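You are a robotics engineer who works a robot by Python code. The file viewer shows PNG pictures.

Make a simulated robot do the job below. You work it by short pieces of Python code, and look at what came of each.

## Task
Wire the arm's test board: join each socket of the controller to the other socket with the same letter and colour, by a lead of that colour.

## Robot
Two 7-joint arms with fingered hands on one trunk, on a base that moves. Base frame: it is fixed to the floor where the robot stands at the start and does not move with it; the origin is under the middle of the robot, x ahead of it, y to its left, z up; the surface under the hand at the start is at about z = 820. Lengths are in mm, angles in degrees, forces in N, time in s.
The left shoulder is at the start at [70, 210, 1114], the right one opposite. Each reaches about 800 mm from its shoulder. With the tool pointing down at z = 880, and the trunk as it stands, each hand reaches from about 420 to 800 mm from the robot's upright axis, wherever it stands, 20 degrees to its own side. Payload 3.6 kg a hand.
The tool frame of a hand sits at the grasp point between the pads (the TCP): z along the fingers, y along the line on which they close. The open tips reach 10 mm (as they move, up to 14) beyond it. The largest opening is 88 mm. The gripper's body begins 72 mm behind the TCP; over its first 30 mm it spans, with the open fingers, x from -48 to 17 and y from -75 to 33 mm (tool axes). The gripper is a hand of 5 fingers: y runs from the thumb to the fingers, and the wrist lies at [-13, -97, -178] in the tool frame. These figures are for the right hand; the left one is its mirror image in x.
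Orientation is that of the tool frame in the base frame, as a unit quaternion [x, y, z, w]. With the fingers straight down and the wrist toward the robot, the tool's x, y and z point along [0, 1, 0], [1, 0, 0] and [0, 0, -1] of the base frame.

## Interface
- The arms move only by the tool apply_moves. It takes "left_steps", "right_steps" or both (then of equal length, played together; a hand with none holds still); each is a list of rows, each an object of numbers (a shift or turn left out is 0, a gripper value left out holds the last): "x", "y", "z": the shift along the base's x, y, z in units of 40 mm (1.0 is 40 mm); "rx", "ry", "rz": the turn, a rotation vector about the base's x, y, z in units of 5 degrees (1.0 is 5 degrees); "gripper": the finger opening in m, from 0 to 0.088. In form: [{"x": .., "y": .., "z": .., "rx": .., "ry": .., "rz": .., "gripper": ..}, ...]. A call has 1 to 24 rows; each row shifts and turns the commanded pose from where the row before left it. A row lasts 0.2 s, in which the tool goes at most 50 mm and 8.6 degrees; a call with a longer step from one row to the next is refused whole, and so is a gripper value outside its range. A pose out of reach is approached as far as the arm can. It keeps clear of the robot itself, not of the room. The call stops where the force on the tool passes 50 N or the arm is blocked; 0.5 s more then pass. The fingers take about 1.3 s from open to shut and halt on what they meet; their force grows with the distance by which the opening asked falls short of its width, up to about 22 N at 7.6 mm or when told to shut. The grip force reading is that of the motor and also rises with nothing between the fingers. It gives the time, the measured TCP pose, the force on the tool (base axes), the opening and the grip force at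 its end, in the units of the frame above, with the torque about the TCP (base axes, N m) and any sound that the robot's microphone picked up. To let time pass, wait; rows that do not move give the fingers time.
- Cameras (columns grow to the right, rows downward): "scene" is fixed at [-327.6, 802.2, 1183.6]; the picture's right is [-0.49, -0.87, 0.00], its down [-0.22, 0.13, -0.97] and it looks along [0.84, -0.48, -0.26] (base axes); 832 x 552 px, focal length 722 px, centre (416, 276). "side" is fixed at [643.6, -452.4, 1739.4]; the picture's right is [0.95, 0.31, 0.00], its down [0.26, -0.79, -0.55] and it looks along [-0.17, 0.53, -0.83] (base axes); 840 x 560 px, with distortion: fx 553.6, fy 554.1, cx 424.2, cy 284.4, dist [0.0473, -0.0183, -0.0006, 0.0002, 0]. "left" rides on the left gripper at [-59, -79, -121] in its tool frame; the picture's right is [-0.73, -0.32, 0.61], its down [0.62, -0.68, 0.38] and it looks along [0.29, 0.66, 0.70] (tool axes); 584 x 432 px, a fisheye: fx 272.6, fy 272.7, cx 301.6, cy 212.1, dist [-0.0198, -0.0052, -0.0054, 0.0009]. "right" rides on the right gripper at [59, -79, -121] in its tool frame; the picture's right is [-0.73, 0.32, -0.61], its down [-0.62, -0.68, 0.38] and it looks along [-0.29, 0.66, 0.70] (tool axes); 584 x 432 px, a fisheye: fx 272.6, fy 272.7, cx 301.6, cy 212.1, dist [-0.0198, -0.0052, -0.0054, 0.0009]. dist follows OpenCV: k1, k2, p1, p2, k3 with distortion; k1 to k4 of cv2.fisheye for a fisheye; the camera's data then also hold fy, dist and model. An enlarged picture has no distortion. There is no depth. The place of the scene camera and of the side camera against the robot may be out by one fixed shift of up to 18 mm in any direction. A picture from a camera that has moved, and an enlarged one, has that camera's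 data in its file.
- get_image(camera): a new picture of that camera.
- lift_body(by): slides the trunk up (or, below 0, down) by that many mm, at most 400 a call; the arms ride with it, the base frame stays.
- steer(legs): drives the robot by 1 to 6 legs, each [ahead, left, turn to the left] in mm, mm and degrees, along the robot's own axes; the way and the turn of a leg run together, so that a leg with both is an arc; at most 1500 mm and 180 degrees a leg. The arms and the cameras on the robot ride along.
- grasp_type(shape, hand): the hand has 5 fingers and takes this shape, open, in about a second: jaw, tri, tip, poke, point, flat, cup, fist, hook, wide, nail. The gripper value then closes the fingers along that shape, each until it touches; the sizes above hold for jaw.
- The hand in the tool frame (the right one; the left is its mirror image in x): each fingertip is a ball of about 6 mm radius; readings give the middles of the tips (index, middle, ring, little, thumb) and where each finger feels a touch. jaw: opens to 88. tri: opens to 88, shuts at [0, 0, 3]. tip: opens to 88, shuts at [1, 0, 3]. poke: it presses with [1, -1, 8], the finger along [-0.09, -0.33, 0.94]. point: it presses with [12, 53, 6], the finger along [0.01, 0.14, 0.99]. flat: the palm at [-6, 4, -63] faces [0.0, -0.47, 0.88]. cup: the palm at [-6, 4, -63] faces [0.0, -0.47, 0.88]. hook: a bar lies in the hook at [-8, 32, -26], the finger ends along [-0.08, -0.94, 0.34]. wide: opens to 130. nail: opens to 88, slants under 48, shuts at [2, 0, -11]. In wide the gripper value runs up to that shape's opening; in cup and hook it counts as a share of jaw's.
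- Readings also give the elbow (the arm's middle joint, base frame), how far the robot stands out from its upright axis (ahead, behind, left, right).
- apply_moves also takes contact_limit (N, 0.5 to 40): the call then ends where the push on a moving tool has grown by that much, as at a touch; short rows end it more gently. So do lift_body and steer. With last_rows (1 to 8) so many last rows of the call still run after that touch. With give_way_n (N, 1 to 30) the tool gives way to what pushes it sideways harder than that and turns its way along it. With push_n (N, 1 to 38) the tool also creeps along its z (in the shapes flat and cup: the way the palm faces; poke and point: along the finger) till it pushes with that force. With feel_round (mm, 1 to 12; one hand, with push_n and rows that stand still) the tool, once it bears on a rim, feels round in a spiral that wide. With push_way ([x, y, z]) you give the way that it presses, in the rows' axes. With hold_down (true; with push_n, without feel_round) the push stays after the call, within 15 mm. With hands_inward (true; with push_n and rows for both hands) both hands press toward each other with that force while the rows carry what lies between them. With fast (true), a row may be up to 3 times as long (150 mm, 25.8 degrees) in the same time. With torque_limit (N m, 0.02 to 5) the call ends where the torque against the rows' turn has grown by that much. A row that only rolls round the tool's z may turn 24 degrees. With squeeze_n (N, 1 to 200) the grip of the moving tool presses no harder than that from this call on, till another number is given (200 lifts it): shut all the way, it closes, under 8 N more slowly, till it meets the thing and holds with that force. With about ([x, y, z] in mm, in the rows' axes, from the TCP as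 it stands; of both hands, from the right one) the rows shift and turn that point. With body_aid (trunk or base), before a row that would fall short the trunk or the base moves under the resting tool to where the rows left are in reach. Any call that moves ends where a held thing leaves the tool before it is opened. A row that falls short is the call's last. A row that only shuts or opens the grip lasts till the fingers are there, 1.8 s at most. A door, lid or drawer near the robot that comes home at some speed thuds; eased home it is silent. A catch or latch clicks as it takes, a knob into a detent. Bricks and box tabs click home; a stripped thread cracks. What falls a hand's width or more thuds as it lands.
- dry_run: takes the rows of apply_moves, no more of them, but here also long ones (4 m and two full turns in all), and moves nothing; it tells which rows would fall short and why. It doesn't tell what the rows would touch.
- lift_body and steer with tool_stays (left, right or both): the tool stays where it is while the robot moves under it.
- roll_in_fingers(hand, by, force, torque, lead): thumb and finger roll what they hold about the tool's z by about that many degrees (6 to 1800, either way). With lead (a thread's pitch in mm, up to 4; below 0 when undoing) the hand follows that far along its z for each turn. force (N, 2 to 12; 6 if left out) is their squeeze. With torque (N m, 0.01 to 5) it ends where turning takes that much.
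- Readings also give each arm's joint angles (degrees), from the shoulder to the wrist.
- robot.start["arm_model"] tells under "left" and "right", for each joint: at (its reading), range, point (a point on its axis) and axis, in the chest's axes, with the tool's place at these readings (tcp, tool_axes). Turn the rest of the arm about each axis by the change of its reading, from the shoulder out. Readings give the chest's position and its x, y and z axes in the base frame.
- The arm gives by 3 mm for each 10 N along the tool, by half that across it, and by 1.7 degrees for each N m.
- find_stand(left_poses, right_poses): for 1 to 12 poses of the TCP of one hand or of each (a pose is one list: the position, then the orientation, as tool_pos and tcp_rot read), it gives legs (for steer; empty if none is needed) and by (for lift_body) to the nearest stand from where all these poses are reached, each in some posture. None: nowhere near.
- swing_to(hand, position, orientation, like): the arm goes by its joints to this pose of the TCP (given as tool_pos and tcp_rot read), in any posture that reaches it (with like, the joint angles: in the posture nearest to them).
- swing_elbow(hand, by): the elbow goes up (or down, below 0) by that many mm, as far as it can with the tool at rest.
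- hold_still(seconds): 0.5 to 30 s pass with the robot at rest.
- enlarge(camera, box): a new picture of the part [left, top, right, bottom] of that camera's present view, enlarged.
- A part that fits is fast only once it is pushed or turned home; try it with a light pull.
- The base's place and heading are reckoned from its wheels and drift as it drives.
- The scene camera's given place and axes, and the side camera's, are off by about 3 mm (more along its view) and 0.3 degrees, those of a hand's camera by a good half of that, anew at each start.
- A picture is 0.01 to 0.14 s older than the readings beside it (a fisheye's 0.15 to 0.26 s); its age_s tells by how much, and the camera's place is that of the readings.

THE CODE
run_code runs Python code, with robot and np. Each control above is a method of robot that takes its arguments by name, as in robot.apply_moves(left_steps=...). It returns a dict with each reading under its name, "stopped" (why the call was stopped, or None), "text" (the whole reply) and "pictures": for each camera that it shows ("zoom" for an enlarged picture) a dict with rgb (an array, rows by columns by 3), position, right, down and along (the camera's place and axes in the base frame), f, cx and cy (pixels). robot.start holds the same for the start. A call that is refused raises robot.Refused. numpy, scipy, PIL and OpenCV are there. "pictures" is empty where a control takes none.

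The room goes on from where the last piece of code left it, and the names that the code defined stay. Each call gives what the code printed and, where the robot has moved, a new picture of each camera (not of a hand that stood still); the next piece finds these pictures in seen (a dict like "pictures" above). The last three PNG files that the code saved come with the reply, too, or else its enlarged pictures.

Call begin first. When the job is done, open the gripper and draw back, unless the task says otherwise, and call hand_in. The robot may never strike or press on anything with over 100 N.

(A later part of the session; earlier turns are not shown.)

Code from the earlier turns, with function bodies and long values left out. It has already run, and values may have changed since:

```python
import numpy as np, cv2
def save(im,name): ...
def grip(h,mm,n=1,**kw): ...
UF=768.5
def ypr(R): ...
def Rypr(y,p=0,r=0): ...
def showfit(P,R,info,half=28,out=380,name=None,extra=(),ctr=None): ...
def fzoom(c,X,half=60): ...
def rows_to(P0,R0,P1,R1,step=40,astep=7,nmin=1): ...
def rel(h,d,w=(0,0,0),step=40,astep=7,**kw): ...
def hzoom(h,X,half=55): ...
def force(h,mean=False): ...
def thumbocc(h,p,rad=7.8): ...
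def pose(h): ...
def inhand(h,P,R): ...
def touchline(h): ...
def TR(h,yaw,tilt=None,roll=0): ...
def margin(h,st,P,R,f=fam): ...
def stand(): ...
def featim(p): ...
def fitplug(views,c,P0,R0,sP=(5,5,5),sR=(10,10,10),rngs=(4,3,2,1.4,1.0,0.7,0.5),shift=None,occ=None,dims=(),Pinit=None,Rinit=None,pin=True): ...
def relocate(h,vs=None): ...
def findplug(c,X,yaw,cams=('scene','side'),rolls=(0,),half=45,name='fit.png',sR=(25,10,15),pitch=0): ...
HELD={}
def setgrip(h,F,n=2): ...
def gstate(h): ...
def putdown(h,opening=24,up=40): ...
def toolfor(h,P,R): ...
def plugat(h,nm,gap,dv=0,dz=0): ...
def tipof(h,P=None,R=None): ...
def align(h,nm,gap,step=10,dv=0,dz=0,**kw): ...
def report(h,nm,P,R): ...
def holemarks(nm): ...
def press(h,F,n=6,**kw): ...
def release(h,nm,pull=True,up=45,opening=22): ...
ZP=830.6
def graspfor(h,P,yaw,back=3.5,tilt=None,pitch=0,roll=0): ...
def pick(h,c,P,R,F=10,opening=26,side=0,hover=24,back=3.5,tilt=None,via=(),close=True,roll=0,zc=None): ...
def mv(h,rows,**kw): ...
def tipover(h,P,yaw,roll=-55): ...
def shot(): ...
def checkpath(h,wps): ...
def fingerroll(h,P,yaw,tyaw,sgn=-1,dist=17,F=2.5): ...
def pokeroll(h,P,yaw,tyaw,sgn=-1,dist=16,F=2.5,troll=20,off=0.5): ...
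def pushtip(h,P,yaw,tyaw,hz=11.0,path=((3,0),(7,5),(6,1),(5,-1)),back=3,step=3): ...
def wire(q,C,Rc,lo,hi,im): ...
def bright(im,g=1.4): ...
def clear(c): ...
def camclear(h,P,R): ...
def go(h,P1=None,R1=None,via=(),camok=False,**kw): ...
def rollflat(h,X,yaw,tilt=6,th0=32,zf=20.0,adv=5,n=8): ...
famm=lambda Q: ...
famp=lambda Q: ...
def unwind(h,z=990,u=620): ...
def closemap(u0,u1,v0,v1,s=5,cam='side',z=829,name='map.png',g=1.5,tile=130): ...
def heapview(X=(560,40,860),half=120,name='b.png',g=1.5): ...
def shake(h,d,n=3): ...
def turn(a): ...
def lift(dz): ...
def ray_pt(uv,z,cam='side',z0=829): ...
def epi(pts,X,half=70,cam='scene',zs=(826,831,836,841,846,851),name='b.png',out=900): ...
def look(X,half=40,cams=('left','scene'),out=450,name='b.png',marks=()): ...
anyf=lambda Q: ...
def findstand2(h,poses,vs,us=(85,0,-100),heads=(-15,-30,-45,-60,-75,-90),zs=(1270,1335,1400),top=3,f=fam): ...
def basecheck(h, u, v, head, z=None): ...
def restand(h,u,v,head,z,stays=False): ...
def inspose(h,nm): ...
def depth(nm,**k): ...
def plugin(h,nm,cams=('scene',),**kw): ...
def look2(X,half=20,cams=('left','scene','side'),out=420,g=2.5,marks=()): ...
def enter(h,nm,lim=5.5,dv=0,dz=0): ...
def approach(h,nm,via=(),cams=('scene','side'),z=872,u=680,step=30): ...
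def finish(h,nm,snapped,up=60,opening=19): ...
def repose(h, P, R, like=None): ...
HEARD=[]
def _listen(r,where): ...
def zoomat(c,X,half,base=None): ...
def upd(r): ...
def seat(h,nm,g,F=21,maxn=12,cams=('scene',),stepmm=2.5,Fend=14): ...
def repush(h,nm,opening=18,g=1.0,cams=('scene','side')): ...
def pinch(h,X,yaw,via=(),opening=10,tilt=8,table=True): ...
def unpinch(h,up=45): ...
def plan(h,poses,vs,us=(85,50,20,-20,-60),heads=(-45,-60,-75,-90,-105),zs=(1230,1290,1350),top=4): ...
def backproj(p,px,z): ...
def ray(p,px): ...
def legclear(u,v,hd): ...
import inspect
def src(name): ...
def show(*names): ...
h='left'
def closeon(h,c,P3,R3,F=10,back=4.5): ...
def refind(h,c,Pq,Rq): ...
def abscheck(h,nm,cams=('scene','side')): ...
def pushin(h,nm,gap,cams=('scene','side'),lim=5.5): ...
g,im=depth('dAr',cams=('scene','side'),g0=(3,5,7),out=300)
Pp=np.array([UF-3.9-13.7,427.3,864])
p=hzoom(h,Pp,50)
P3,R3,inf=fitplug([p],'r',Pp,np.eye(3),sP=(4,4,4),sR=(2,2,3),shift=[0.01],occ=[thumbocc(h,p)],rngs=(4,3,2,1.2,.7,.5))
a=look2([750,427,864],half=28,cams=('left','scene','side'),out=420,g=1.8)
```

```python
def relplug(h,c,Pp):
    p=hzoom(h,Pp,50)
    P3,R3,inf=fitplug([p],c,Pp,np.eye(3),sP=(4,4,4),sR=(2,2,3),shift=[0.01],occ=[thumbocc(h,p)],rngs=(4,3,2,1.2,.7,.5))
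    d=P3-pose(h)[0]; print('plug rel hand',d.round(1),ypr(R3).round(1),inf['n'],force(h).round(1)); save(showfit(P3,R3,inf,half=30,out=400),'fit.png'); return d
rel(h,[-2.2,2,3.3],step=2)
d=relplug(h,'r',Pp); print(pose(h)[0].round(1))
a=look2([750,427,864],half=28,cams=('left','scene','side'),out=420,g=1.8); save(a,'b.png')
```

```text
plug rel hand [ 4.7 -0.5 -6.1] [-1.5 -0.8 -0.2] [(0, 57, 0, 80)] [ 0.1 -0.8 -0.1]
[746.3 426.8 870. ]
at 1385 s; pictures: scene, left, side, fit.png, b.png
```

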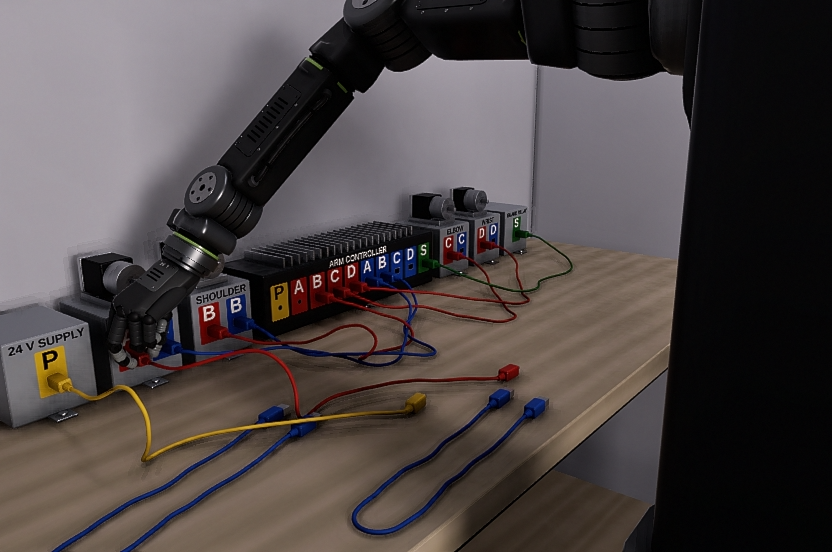

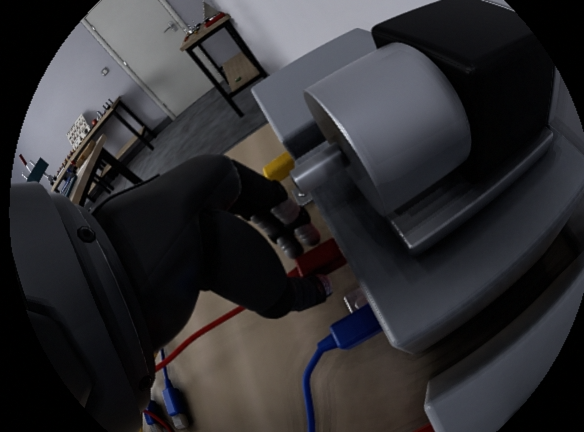

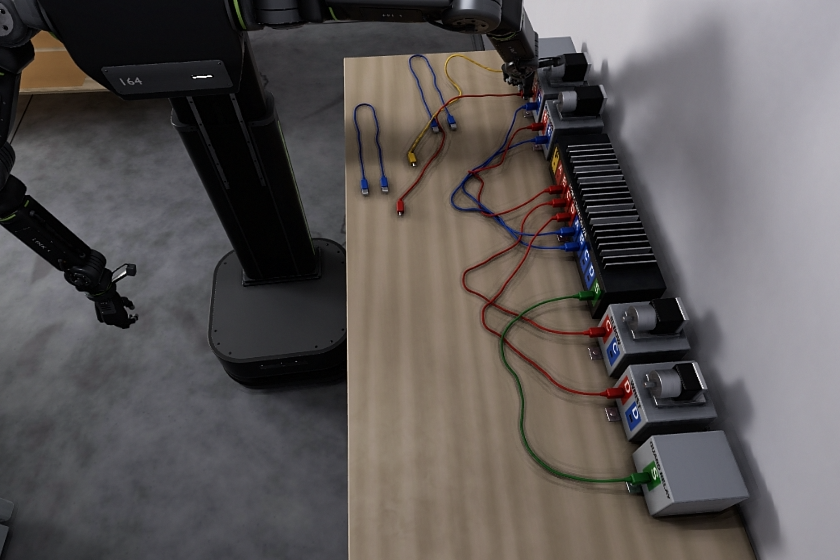

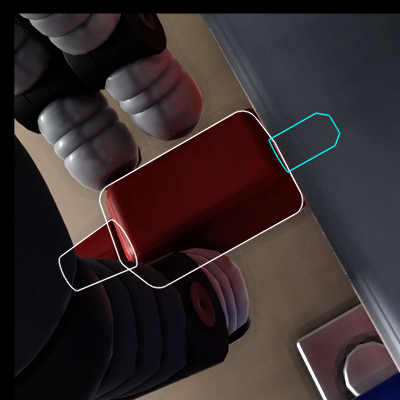

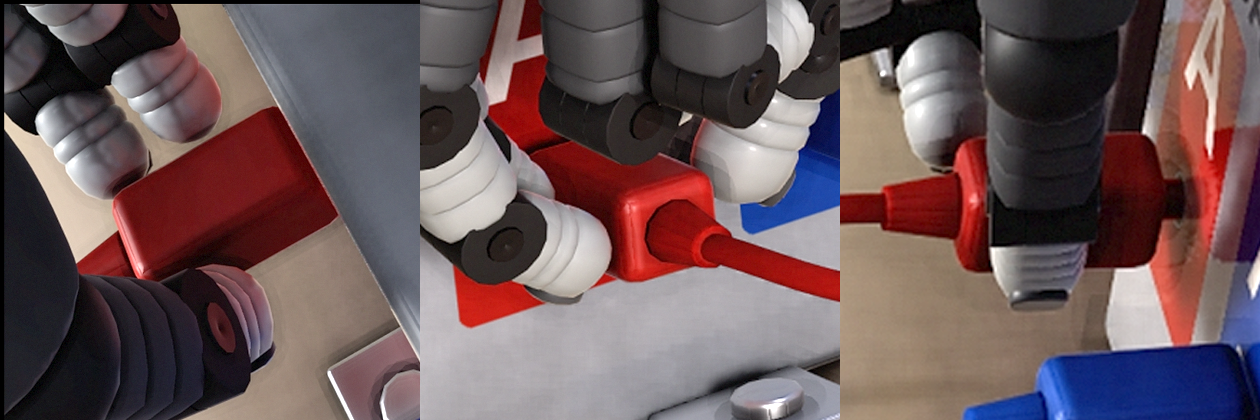

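```python
rel(h,[0,0,-1.3])
g,sn=seat(h,'dAr',3.9,cams=('scene','side'),stepmm=2); print(g,sn)
if sn: finish(h,'dAr',sn)
```

```text
dAr gap 0.45 off [0.1 0.1] [-0.7  1.4 -6.6] [(0, 31, 0, 80), (1, 0, 0, 102)]
   F [-3.3  0.9  0.3] tcp u 747.8
dAr gap 0.63 off [0.2 0.1] [-0.5  1.8 -3.9] [(0, 35, 0, 80), (1, 0, 0, 103)]
   F [-4.2  0.2  0.5] tcp u 749.1
dAr gap 0.28 off [0.1 0.2] [-0.4  1.  -3.8] [(0, 31, 0, 80), (1, 0, 0, 103)]
   F [-6.6  2.5 -0.4] tcp u 750.7
dAr gap -0.12 off [0.1 0. ] [-0.8  1.4 -3.3] [(0, 31, 0, 80), (1, 0, 0, 103)]
   F [-10.1   0.6   0. ] tcp u 752.2
dAr gap 2.09 off [-0.1  0.9] [-0.3 -2.5 -5.3] [(0, 22, 0, 79), (1, 34, 0, 103)]
   F [-8.4 -1.   0.1] tcp u 753.5
dAr gap 0.81 off [0.1 1. ] [-0.2 -3.1 -0.9] [(0, 10, 0, 78), (1, 39, 0, 103)]
   F [-11.7  -1.   -0.1] tcp u 755.0
dAr gap 0.76 off [0.1 1. ] [-0.4 -3.1 -1.8] [(0, 11, 0, 79), (1, 34, 0, 102)]
   F [-15.5  -1.3   0.5] tcp u 756.5
dAr gap 0.75 off [0.1 1. ] [-0.7 -3.2 -3.7] [(0, 14, 0, 79), (1, 33, 0, 103)]
   F [-16.6   0.1  -0.5] tcp u 752.8
0.754106770399062 False
at 1396 s; pictures: scene, left, side, seat.png
```

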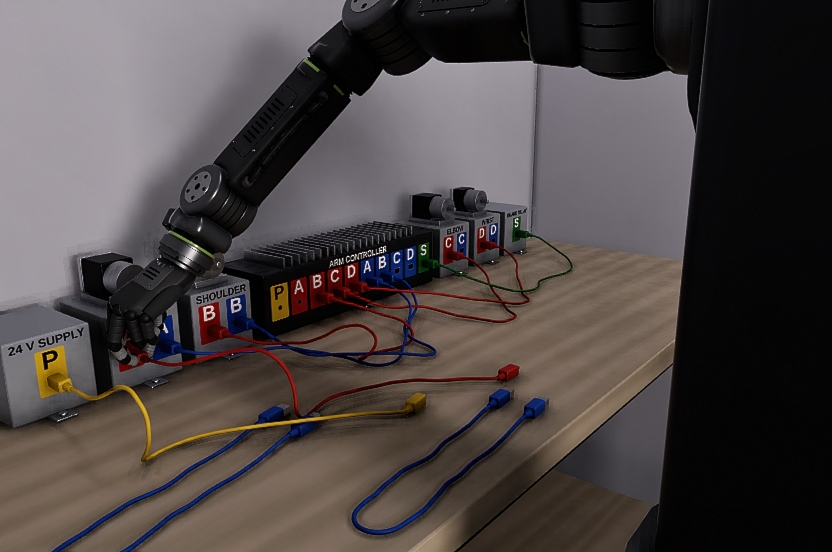

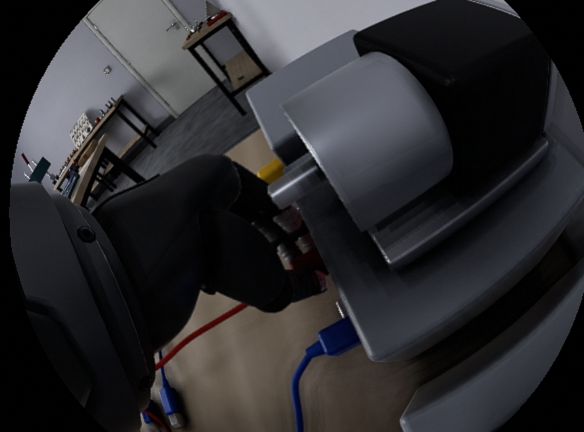

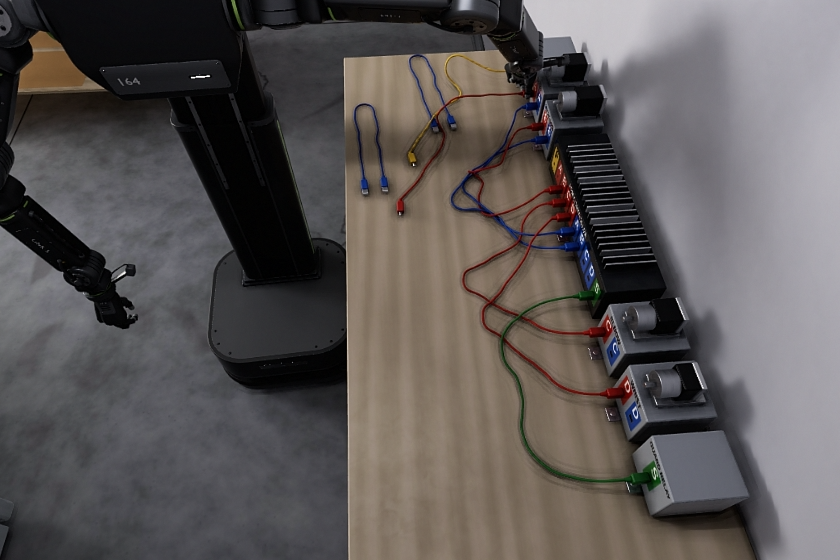

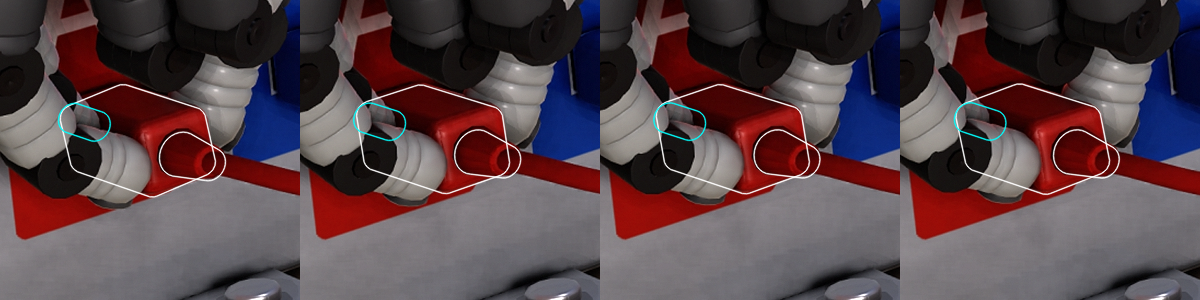

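```python
print(HEARD)
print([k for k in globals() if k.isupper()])
for n in ['upd','_upd','mv','_mv','note','absorb']:
    r=src(n)
    if r: print(r)
a=look2([760,427,864],half=22,cams=('scene','side'),out=480,g=1.8); save(a,'b.png')
```

```text
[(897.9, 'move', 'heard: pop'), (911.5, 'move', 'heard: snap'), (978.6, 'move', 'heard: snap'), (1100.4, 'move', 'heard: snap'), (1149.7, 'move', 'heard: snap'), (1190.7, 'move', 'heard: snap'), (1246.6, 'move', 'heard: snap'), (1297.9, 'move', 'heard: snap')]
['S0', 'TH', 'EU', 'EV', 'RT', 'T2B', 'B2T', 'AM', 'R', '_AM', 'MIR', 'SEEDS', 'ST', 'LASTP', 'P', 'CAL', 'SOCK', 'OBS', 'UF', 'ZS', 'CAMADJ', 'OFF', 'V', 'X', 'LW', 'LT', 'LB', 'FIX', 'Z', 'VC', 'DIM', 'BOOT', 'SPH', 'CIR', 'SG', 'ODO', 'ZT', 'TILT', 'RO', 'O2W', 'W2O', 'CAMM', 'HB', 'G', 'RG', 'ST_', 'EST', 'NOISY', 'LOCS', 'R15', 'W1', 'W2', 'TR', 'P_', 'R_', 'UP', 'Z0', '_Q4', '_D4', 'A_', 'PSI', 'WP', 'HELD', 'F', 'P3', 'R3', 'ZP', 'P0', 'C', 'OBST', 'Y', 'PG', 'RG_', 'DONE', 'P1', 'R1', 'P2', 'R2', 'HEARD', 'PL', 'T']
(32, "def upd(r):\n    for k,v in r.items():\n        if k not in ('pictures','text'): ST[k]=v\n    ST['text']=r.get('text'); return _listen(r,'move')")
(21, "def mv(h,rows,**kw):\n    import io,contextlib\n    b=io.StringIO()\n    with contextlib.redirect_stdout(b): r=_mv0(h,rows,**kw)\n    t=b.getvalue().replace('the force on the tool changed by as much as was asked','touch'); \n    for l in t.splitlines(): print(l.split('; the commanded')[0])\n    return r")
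at 1396 s; pictures: b.png
```

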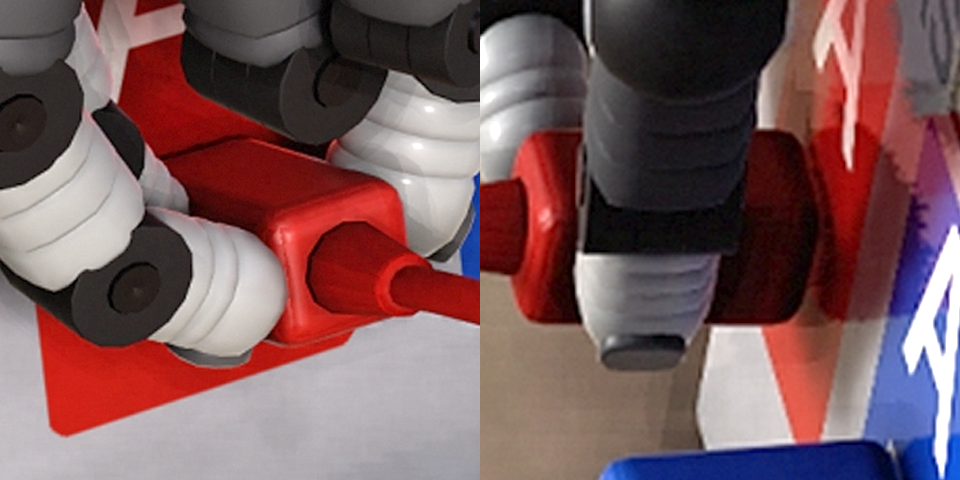

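```python
rel(h,[-5,0,0],step=1.5); print(force(h).round(1))
for i in range(7):
    r=mv(h,rows_to(np.zeros(3),np.eye(3),np.array([-1.0,0,0.]),np.eye(3),0.5)+[{},{}])
    f=force(h); g,im=depth('dAr',cams=('scene','side'),g0=(0,1.5,3),out=300); print('   F',f.round(1))
    if f[0]>4.2 or g>1.8: break
save(im,'held.png'); print(HEARD[-1])
```

```text
[-6.1  0.5 -0.1]
dAr gap 0.61 off [-0.1  0.3] [ 0.7 -0.9 -0.6] [(0, 7, 0, 79), (1, 42, 0, 103)]
   F [-4.5 -0.7  0.7]
dAr gap 0.62 off [-0.1  0.3] [ 0.8 -0.8 -0.8] [(0, 10, 0, 79), (1, 42, 0, 103)]
   F [-1.8 -1.2 -0.3]
dAr gap 0.85 off [0.  0.7] [-1.2 -2.3 -8.6] [(0, 26, 0, 77), (1, 29, 0, 101)]
   F [-3.1 -0.   0.6]
dAr gap 0.84 off [-0.1  0.5] [-0.4 -1.3 -4.5] [(0, 27, 0, 79), (1, 31, 0, 102)]
   F [-1.2  1.3  1.2]
dAr gap 0.85 off [-0.2  0.4] [ 0.  -0.6 -2.2] [(0, 24, 0, 79), (1, 37, 0, 102)]
   F [1.9 0.4 1.6]
dAr gap 0.89 off [-0.2  0.3] [ 0.6 -0.5 -2.8] [(0, 25, 0, 80), (1, 36, 0, 102)]
   F [ 4.6 -0.8  0.6]
(1297.9, 'move', 'heard: snap')
at 1403 s; pictures: scene, side, held.png
```

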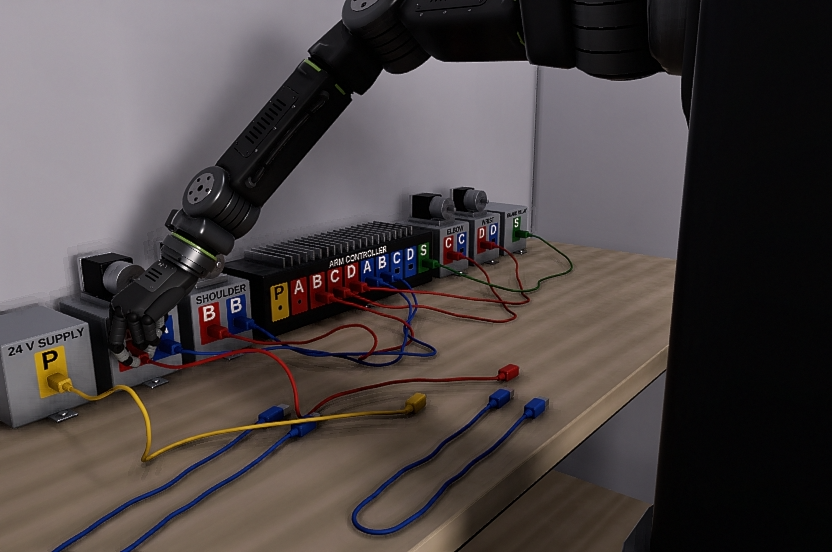

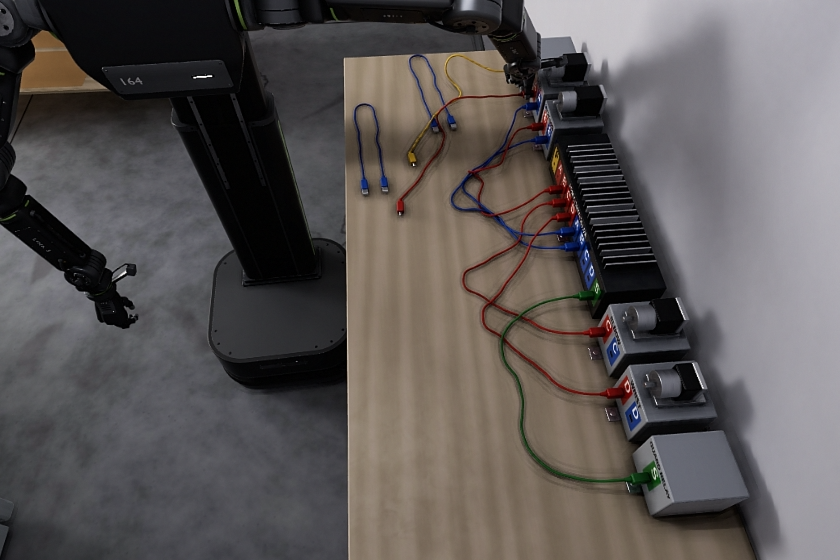

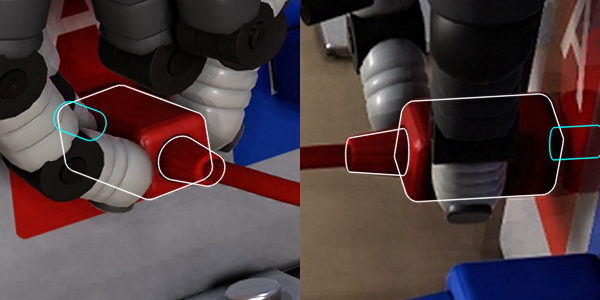

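```python
g=0.9
for i in range(10):
    r=mv(h,rows_to(np.zeros(3),np.eye(3),np.array([-1.2,0,0.]),np.eye(3),0.6)+[{},{}])
    f=force(h); g,im=depth('dAr',cams=('scene','side'),g0=(max(g-1,0),g+1,g+3),out=300); print('   F',f.round(1))
    if f[0]>14 or g>4.8: break
save(im,'held.png'); print(HEARD[-1])
```

```text
dAr gap 1.03 off [-0.2  0.4] [-0.4 -0.1 -3. ] [(0, 33, 0, 79), (1, 36, 0, 102)]
   F [2.7 0.9 0. ]
dAr gap 1.18 off [-0.3  0.1] [ 1.1 -0.1 -1.9] [(0, 24, 0, 81), (1, 40, 0, 102)]
   F [ 5.7 -0.2  0. ]
dAr gap 1.23 off [-0.4  0.1] [ 0.9  0.3 -3.1] [(0, 30, 0, 81), (1, 36, 0, 102)]
   F [ 8.3  0.  -0.4]
dAr gap 1.67 off [-0.2  0.3] [ 1.2 -1.1 -1.4] [(0, 19, 0, 80), (1, 37, 0, 102)]
   F [ 9.7 -0.2  0.6]
dAr gap 3.38 off [-0.2  0.2] [-0.2  0.4 -3.9] [(0, 31, 0, 79), (1, 40, 0, 103)]
   F [ 9.4  0.4 -0.4]
dAr gap 4.14 off [-0.1  0.1] [-0.5  0.8 -3.9] [(0, 31, 0, 78), (1, 39, 0, 103)]
   F [ 8.9 -0.6  0.3]
  >> heard: pop
dAr gap 7.98 off [0.3 0.7] [-2.2 -1.3 -0.2] [(0, 7, 0, 79), (1, 45, 0, 102)]
   F [ 0.1 -0.4  0.1]
(1410.5, 'move', 'heard: pop')
at 1411 s; pictures: scene, left, side, held.png
```

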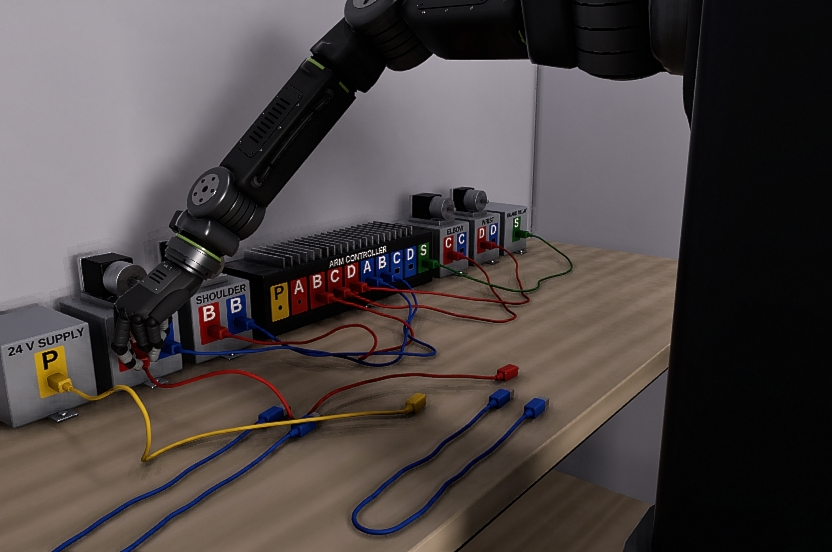

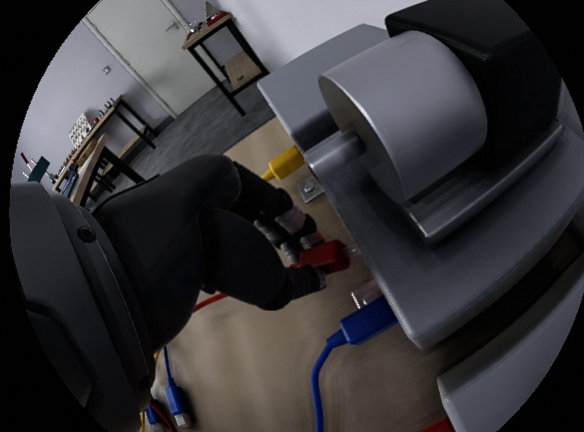

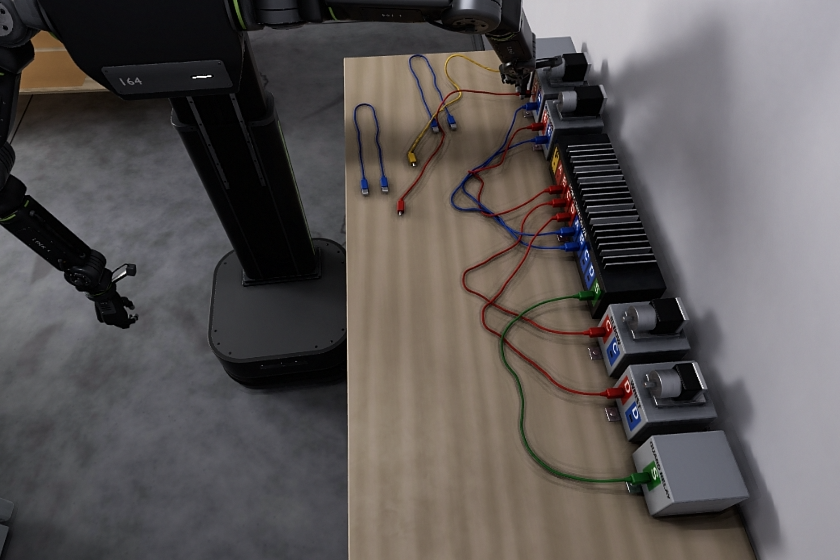

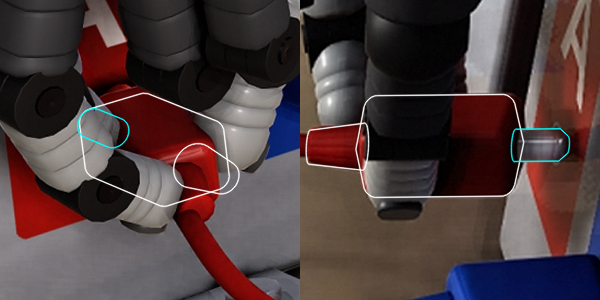

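```python
setgrip(h,10); rel(h,[-26,0,0],step=6); gstate(h)
relocate(h)
HELD[h]['ih']=HELD[h]['ih0']
best=None
Pn=pose(h)[0]+[7,0,-5]
vs=[hzoom(h,Pn,50),fzoom('scene',Pn,45),fzoom('side',Pn,45)]
for pit in (-25,-10,10,25):
    o=fitplug(vs,'r',Pn,Rypr(0,pit,0),sP=(5,2,3),sR=(15,15,15),shift=[0.01,0.7,0.7],occ=[thumbocc(h,vs[0]),None,None],rngs=(6,4,3,2,1.4,1,.7,.5))
    print(pit,o[0].round(1),ypr(o[1]).round(1),o[2]['n'],round(o[2]['score'],1))
    if best is None or o[2]['score']>best[2]['score']: best=o
P,R,inf=best; save(showfit(P,R,inf,half=30,out=400),'fit.png'); print((P-pose(h)[0]).round(1))
```

```text
t 1413.4 w 4.7 F 7.4 [[-8.3, 9.4, 3.9], [8.2, 10.2, 4.2], [1.9, -11.0, 3.3]] ['[[-6.5, 6.0, 3.9], [6.7, 7.9, 4.8], -, -, [0.2, -6.4, 3.2]]']
locate [-0.64  0.86  0.52  0.07 -0.01  0.18] {'n': 45, 'tot': 117, 'med': 0.036, 'labs': ['dAb', 'dBr', 'dP'], 'sd': array([0.07, 0.11, 0.7 , 0.2 , 0.18, 0.04])}
-25 [723.4 425.3 865.4] [-19.7  10.6   0.5] [(0, 99, 35, 108), (1, 29, 6, 94), (2, 74, 23, 139)] 197.6
-10 [723.3 425.4 865.2] [-19.5  10.3   0.6] [(0, 97, 35, 108), (1, 21, 2, 94), (2, 75, 23, 139)] 190.6
10 [723.3 425.4 865.1] [-19.5  10.4   0.7] [(0, 95, 34, 106), (1, 24, 5, 94), (2, 76, 24, 139)] 193.5
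25 [723.3 425.4 865.1] [-19.5  10.3   0.7] [(0, 95, 34, 106), (1, 25, 6, 94), (2, 76, 24, 139)] 194.0
[ 8.  -2.4 -4.5]
at 1413 s; pictures: scene, left, side, fit.png
```

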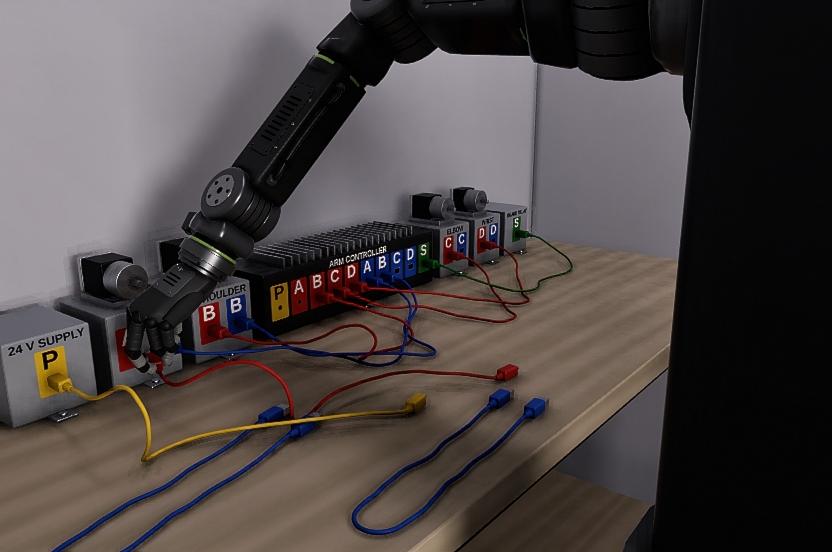

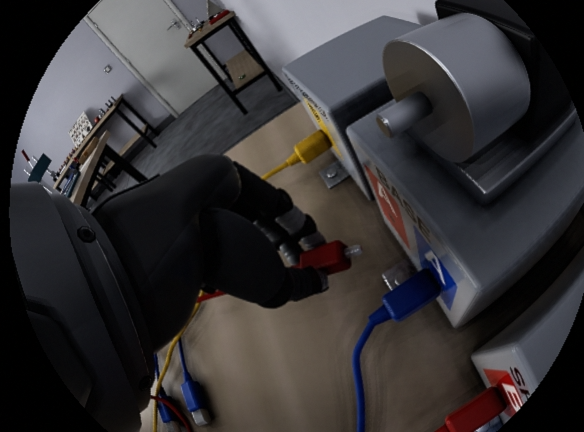

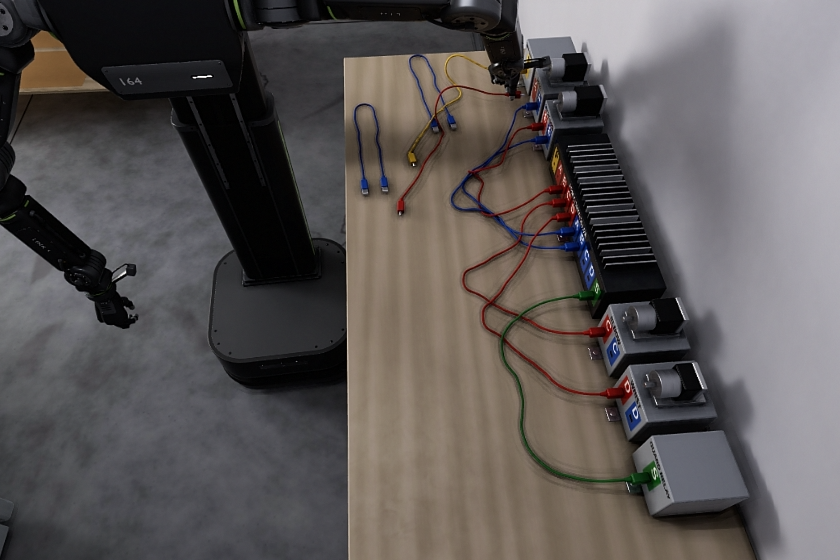

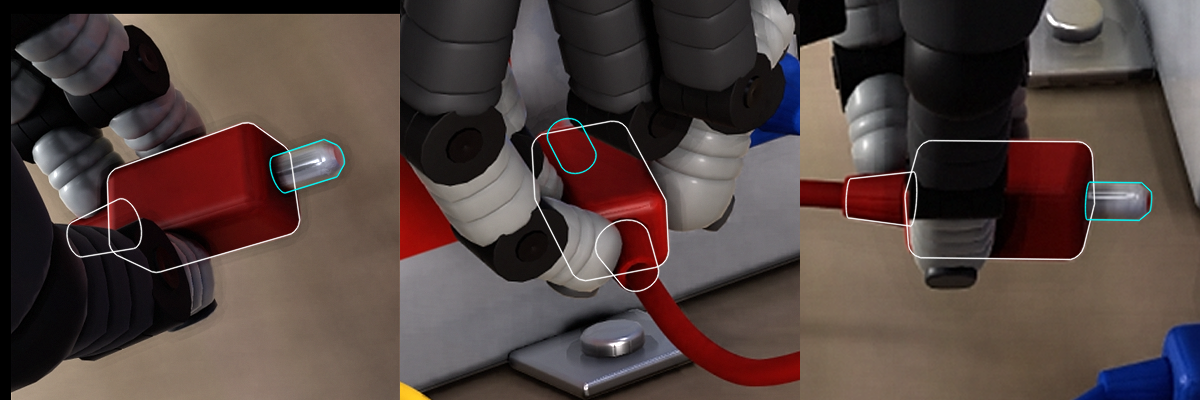

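```python
HELD[h]['ih']=inhand(h,P,R)
go(h,[682,438,862],TR(h,15),step=10,q=True)
putdown(h,opening=24,up=35)
Pq,Rq,inf=findplug('r',[690,438],-4,rolls=(0,90),cams=('scene','side','left'))
```

```text
STOPPED: stopped in row 11 (left hand): touch
down at [682.7 438.3 834.8]
plug [696.6 437.3 834.8] [ 14.2 -29.3  -2.1] [(0, 89, 11, 111), (1, 66, 11, 107), (2, 98, 26, 105)] [-0.7 -0.1  1.4  0.3 -0.8  0.4]
at 1422 s; pictures: scene, left, side, fit.png
```

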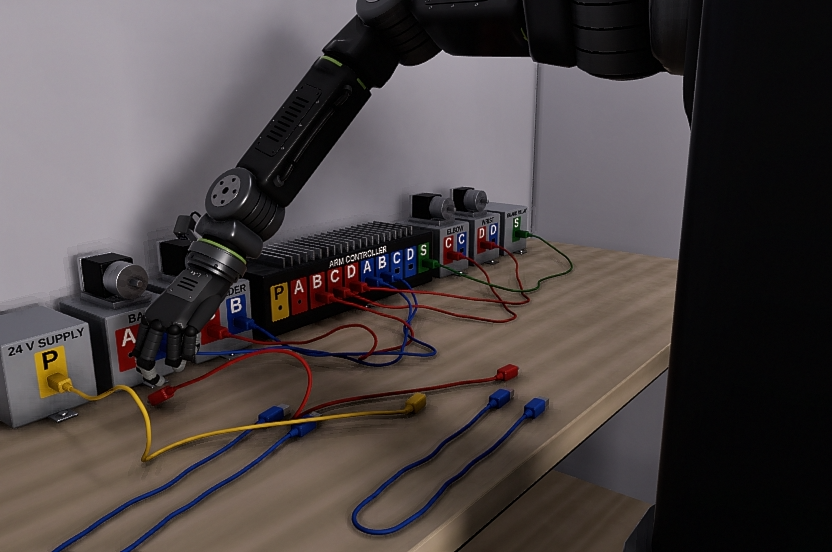

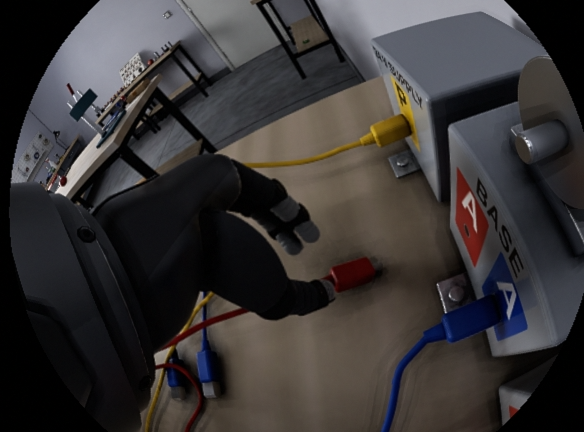

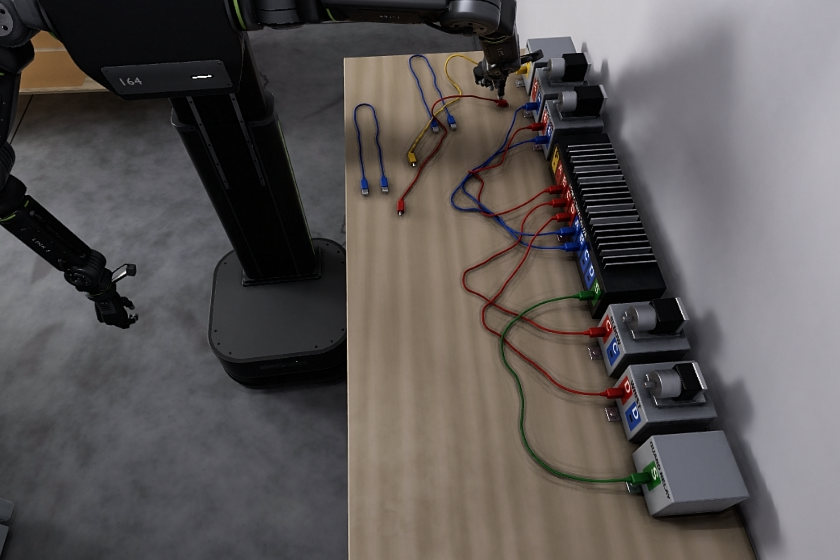

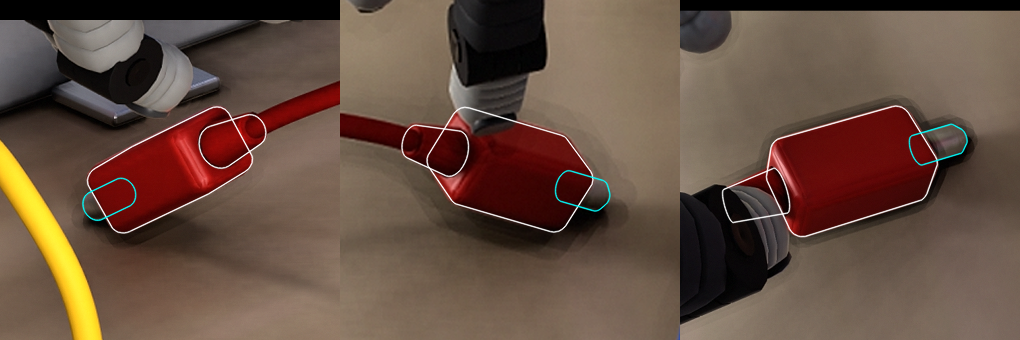

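```python
for pit in (-29,-22,-15):
    G,RG=graspfor(h,Pq,14.2,back=4.5,pitch=pit)
    print(pit,G.round(1),round(camclear(h,G,RG)),round(camclear(h,G+[0,0,24],RG)),margin(h,stand(),G,RG)[0].round(0),(G+np.array([[-8,15,9],[8,15,9],[0,-18,9]])@RG.T).round(1)[:,2])
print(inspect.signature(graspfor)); print(ZP)
```

```text
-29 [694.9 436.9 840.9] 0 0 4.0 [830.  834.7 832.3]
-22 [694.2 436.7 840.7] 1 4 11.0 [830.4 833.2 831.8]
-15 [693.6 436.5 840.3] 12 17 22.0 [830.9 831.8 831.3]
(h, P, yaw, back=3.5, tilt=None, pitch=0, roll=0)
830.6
at 1422 s; pictures: none, as the robot has not moved
```

```python
G,RG=graspfor(h,Pq,14.2,back=4.0); G[2]=842.5
print(camclear(h,G,RG),camclear(h,G-[0,0,8],RG))
go(h,G+[0,0,14],RG,step=10,q=True,check=False)
p=hzoom(h,Pq,50)
P3,R3,inf=fitplug([p],'r',Pq,Rq,sP=(4,4,1),sR=(2,2,3),shift=[0.01],occ=[thumbocc(h,p)],rngs=(4,3,2,1.2,.7,.5)); print((P3-Pq).round(1),ypr(R3).round(1),inf['n'])
G,RG=graspfor(h,P3,ypr(R3)[0],back=4.0); G[2]=P3[2]+7.5
r=go(h,G,RG,step=3,q=True,check=False,contact_limit=2)
a=look2(Pq,half=28,cams=('left','scene','side'),out=360,g=1.6)
setgrip(h,4); gstate(h)
b=look2(Pq,half=28,cams=('left','scene','side'),out=360,g=1.6); save(np.vstack([a,b]),'b.png')
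```

```text
45.644756503861736 44.49121081219709
[ 1.4 -0.5 -0.4] [ 15.1 -30.3  -1.2] [(0, 88, 27, 99)]
t 1425.6 w 8.3 F 4.2 [[-6.7, 10.8, 4.5], [7.2, 11.9, 3.0], [0.4, -12.4, 2.6]] ['[[-7.0, 7.2, 4.0], [7.0, 8.0, 2.9], -, -, [0.1, -8.3, 2.9]]']
at 1426 s; pictures: scene, left, side, b.png
```

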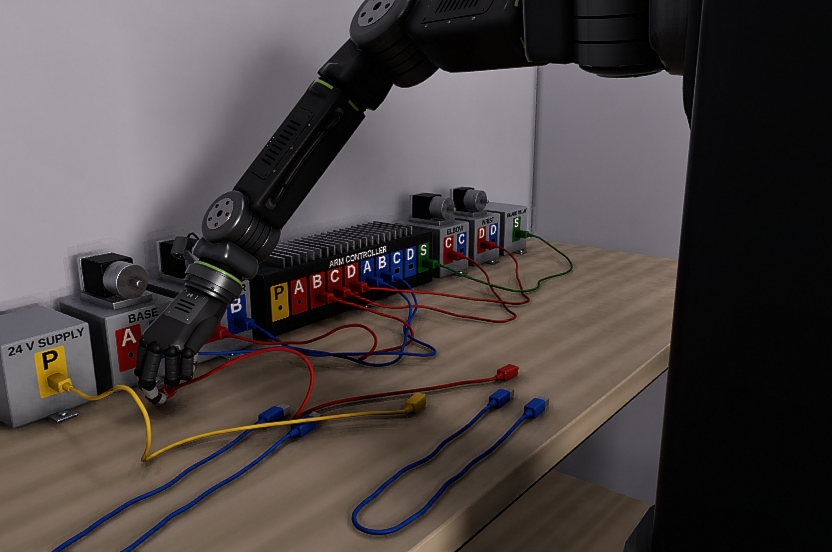

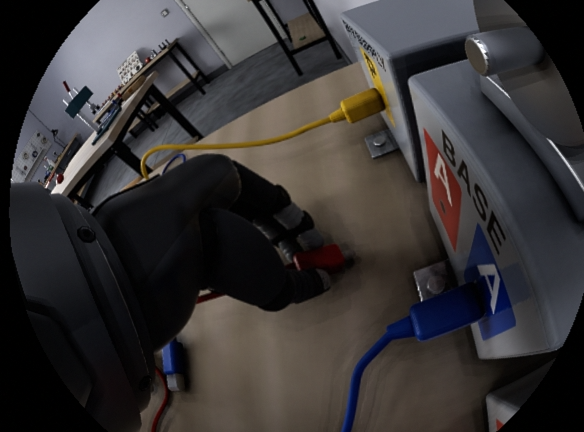

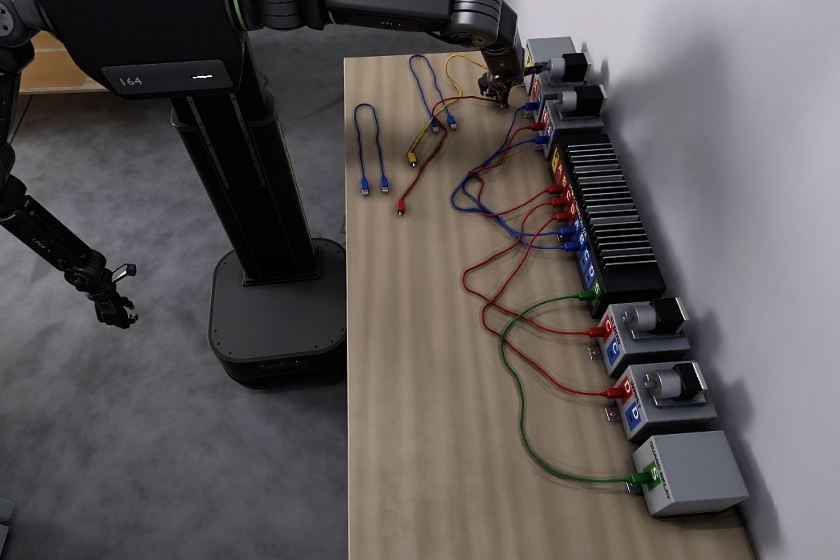

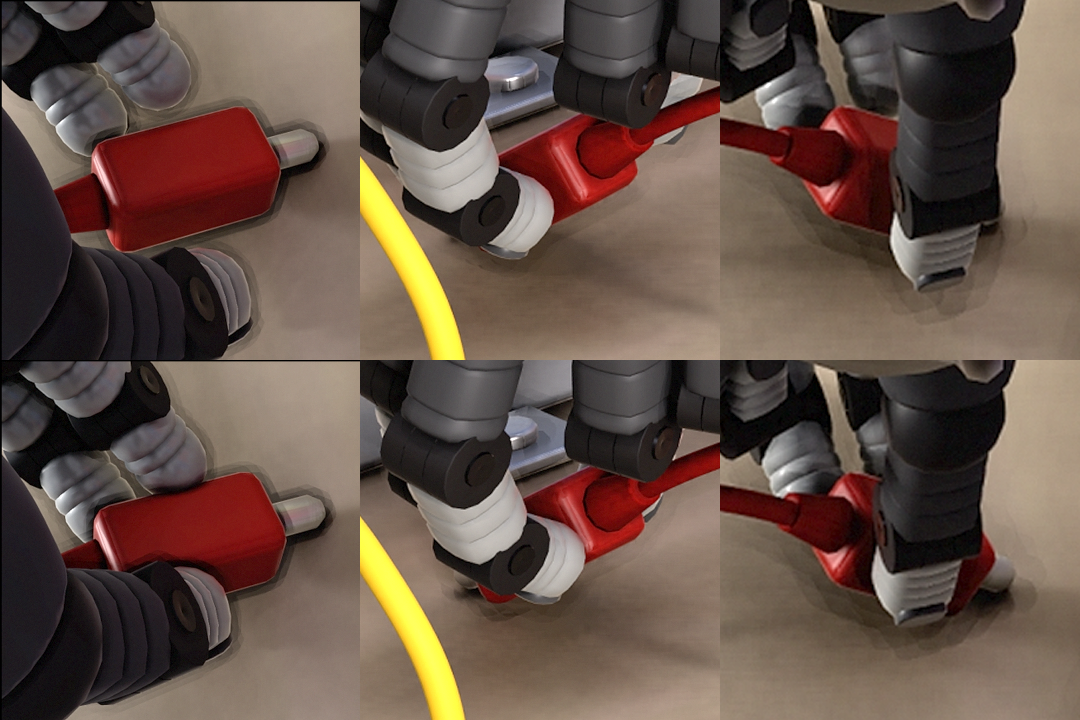

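```python
r=rel(h,[-0.5,0,-9],step=0.8,contact_limit=5); print(pose(h)[0].round(1),force(h).round(1),touchline(h))
b=look2(Pq,half=28,cams=('left','scene','side'),out=360,g=1.6); save(b,'b.png')
Pn=pose(h)[0]+Rypr(15)@np.array([4.5,0,-5.5])
vs=[hzoom(h,Pn,50),fzoom('scene',Pn,45),fzoom('side',Pn,45)]; best=None
for pit in (-20,-8,0):
    o=fitplug(vs,'r',Pn,Rypr(15,pit,0),sP=(5,2,3),sR=(15,15,15),shift=[0.01,0.7,0.7],occ=[thumbocc(h,vs[0]),None,None],rngs=(6,4,3,2,1.4,1,.7,.5))
    if best is None or o[2]['score']>best[2]['score']: best=o
P,R,inf=best; save(showfit(P,R,inf,half=30,out=360),'fit.png'); print((P-pose(h)[0]).round(1),ypr(R).round(1),inf['n'])
```

```text
[693.4 435.1 833. ] [-1.1 -0.6  3.4] ['left_touch: [[-7.0, 7.2, 3.9], [8.1, 8.3, 4.3], -, -, [0.1, -8.0, 2.8]]']
[ 3.8 -0.4 -3.4] [10.5 -6.2 -3.4] [(0, 77, 35, 103), (1, 37, 1, 102), (2, 56, 23, 126)]
at 1428 s; pictures: scene, left, side, b.png, fit.png
```

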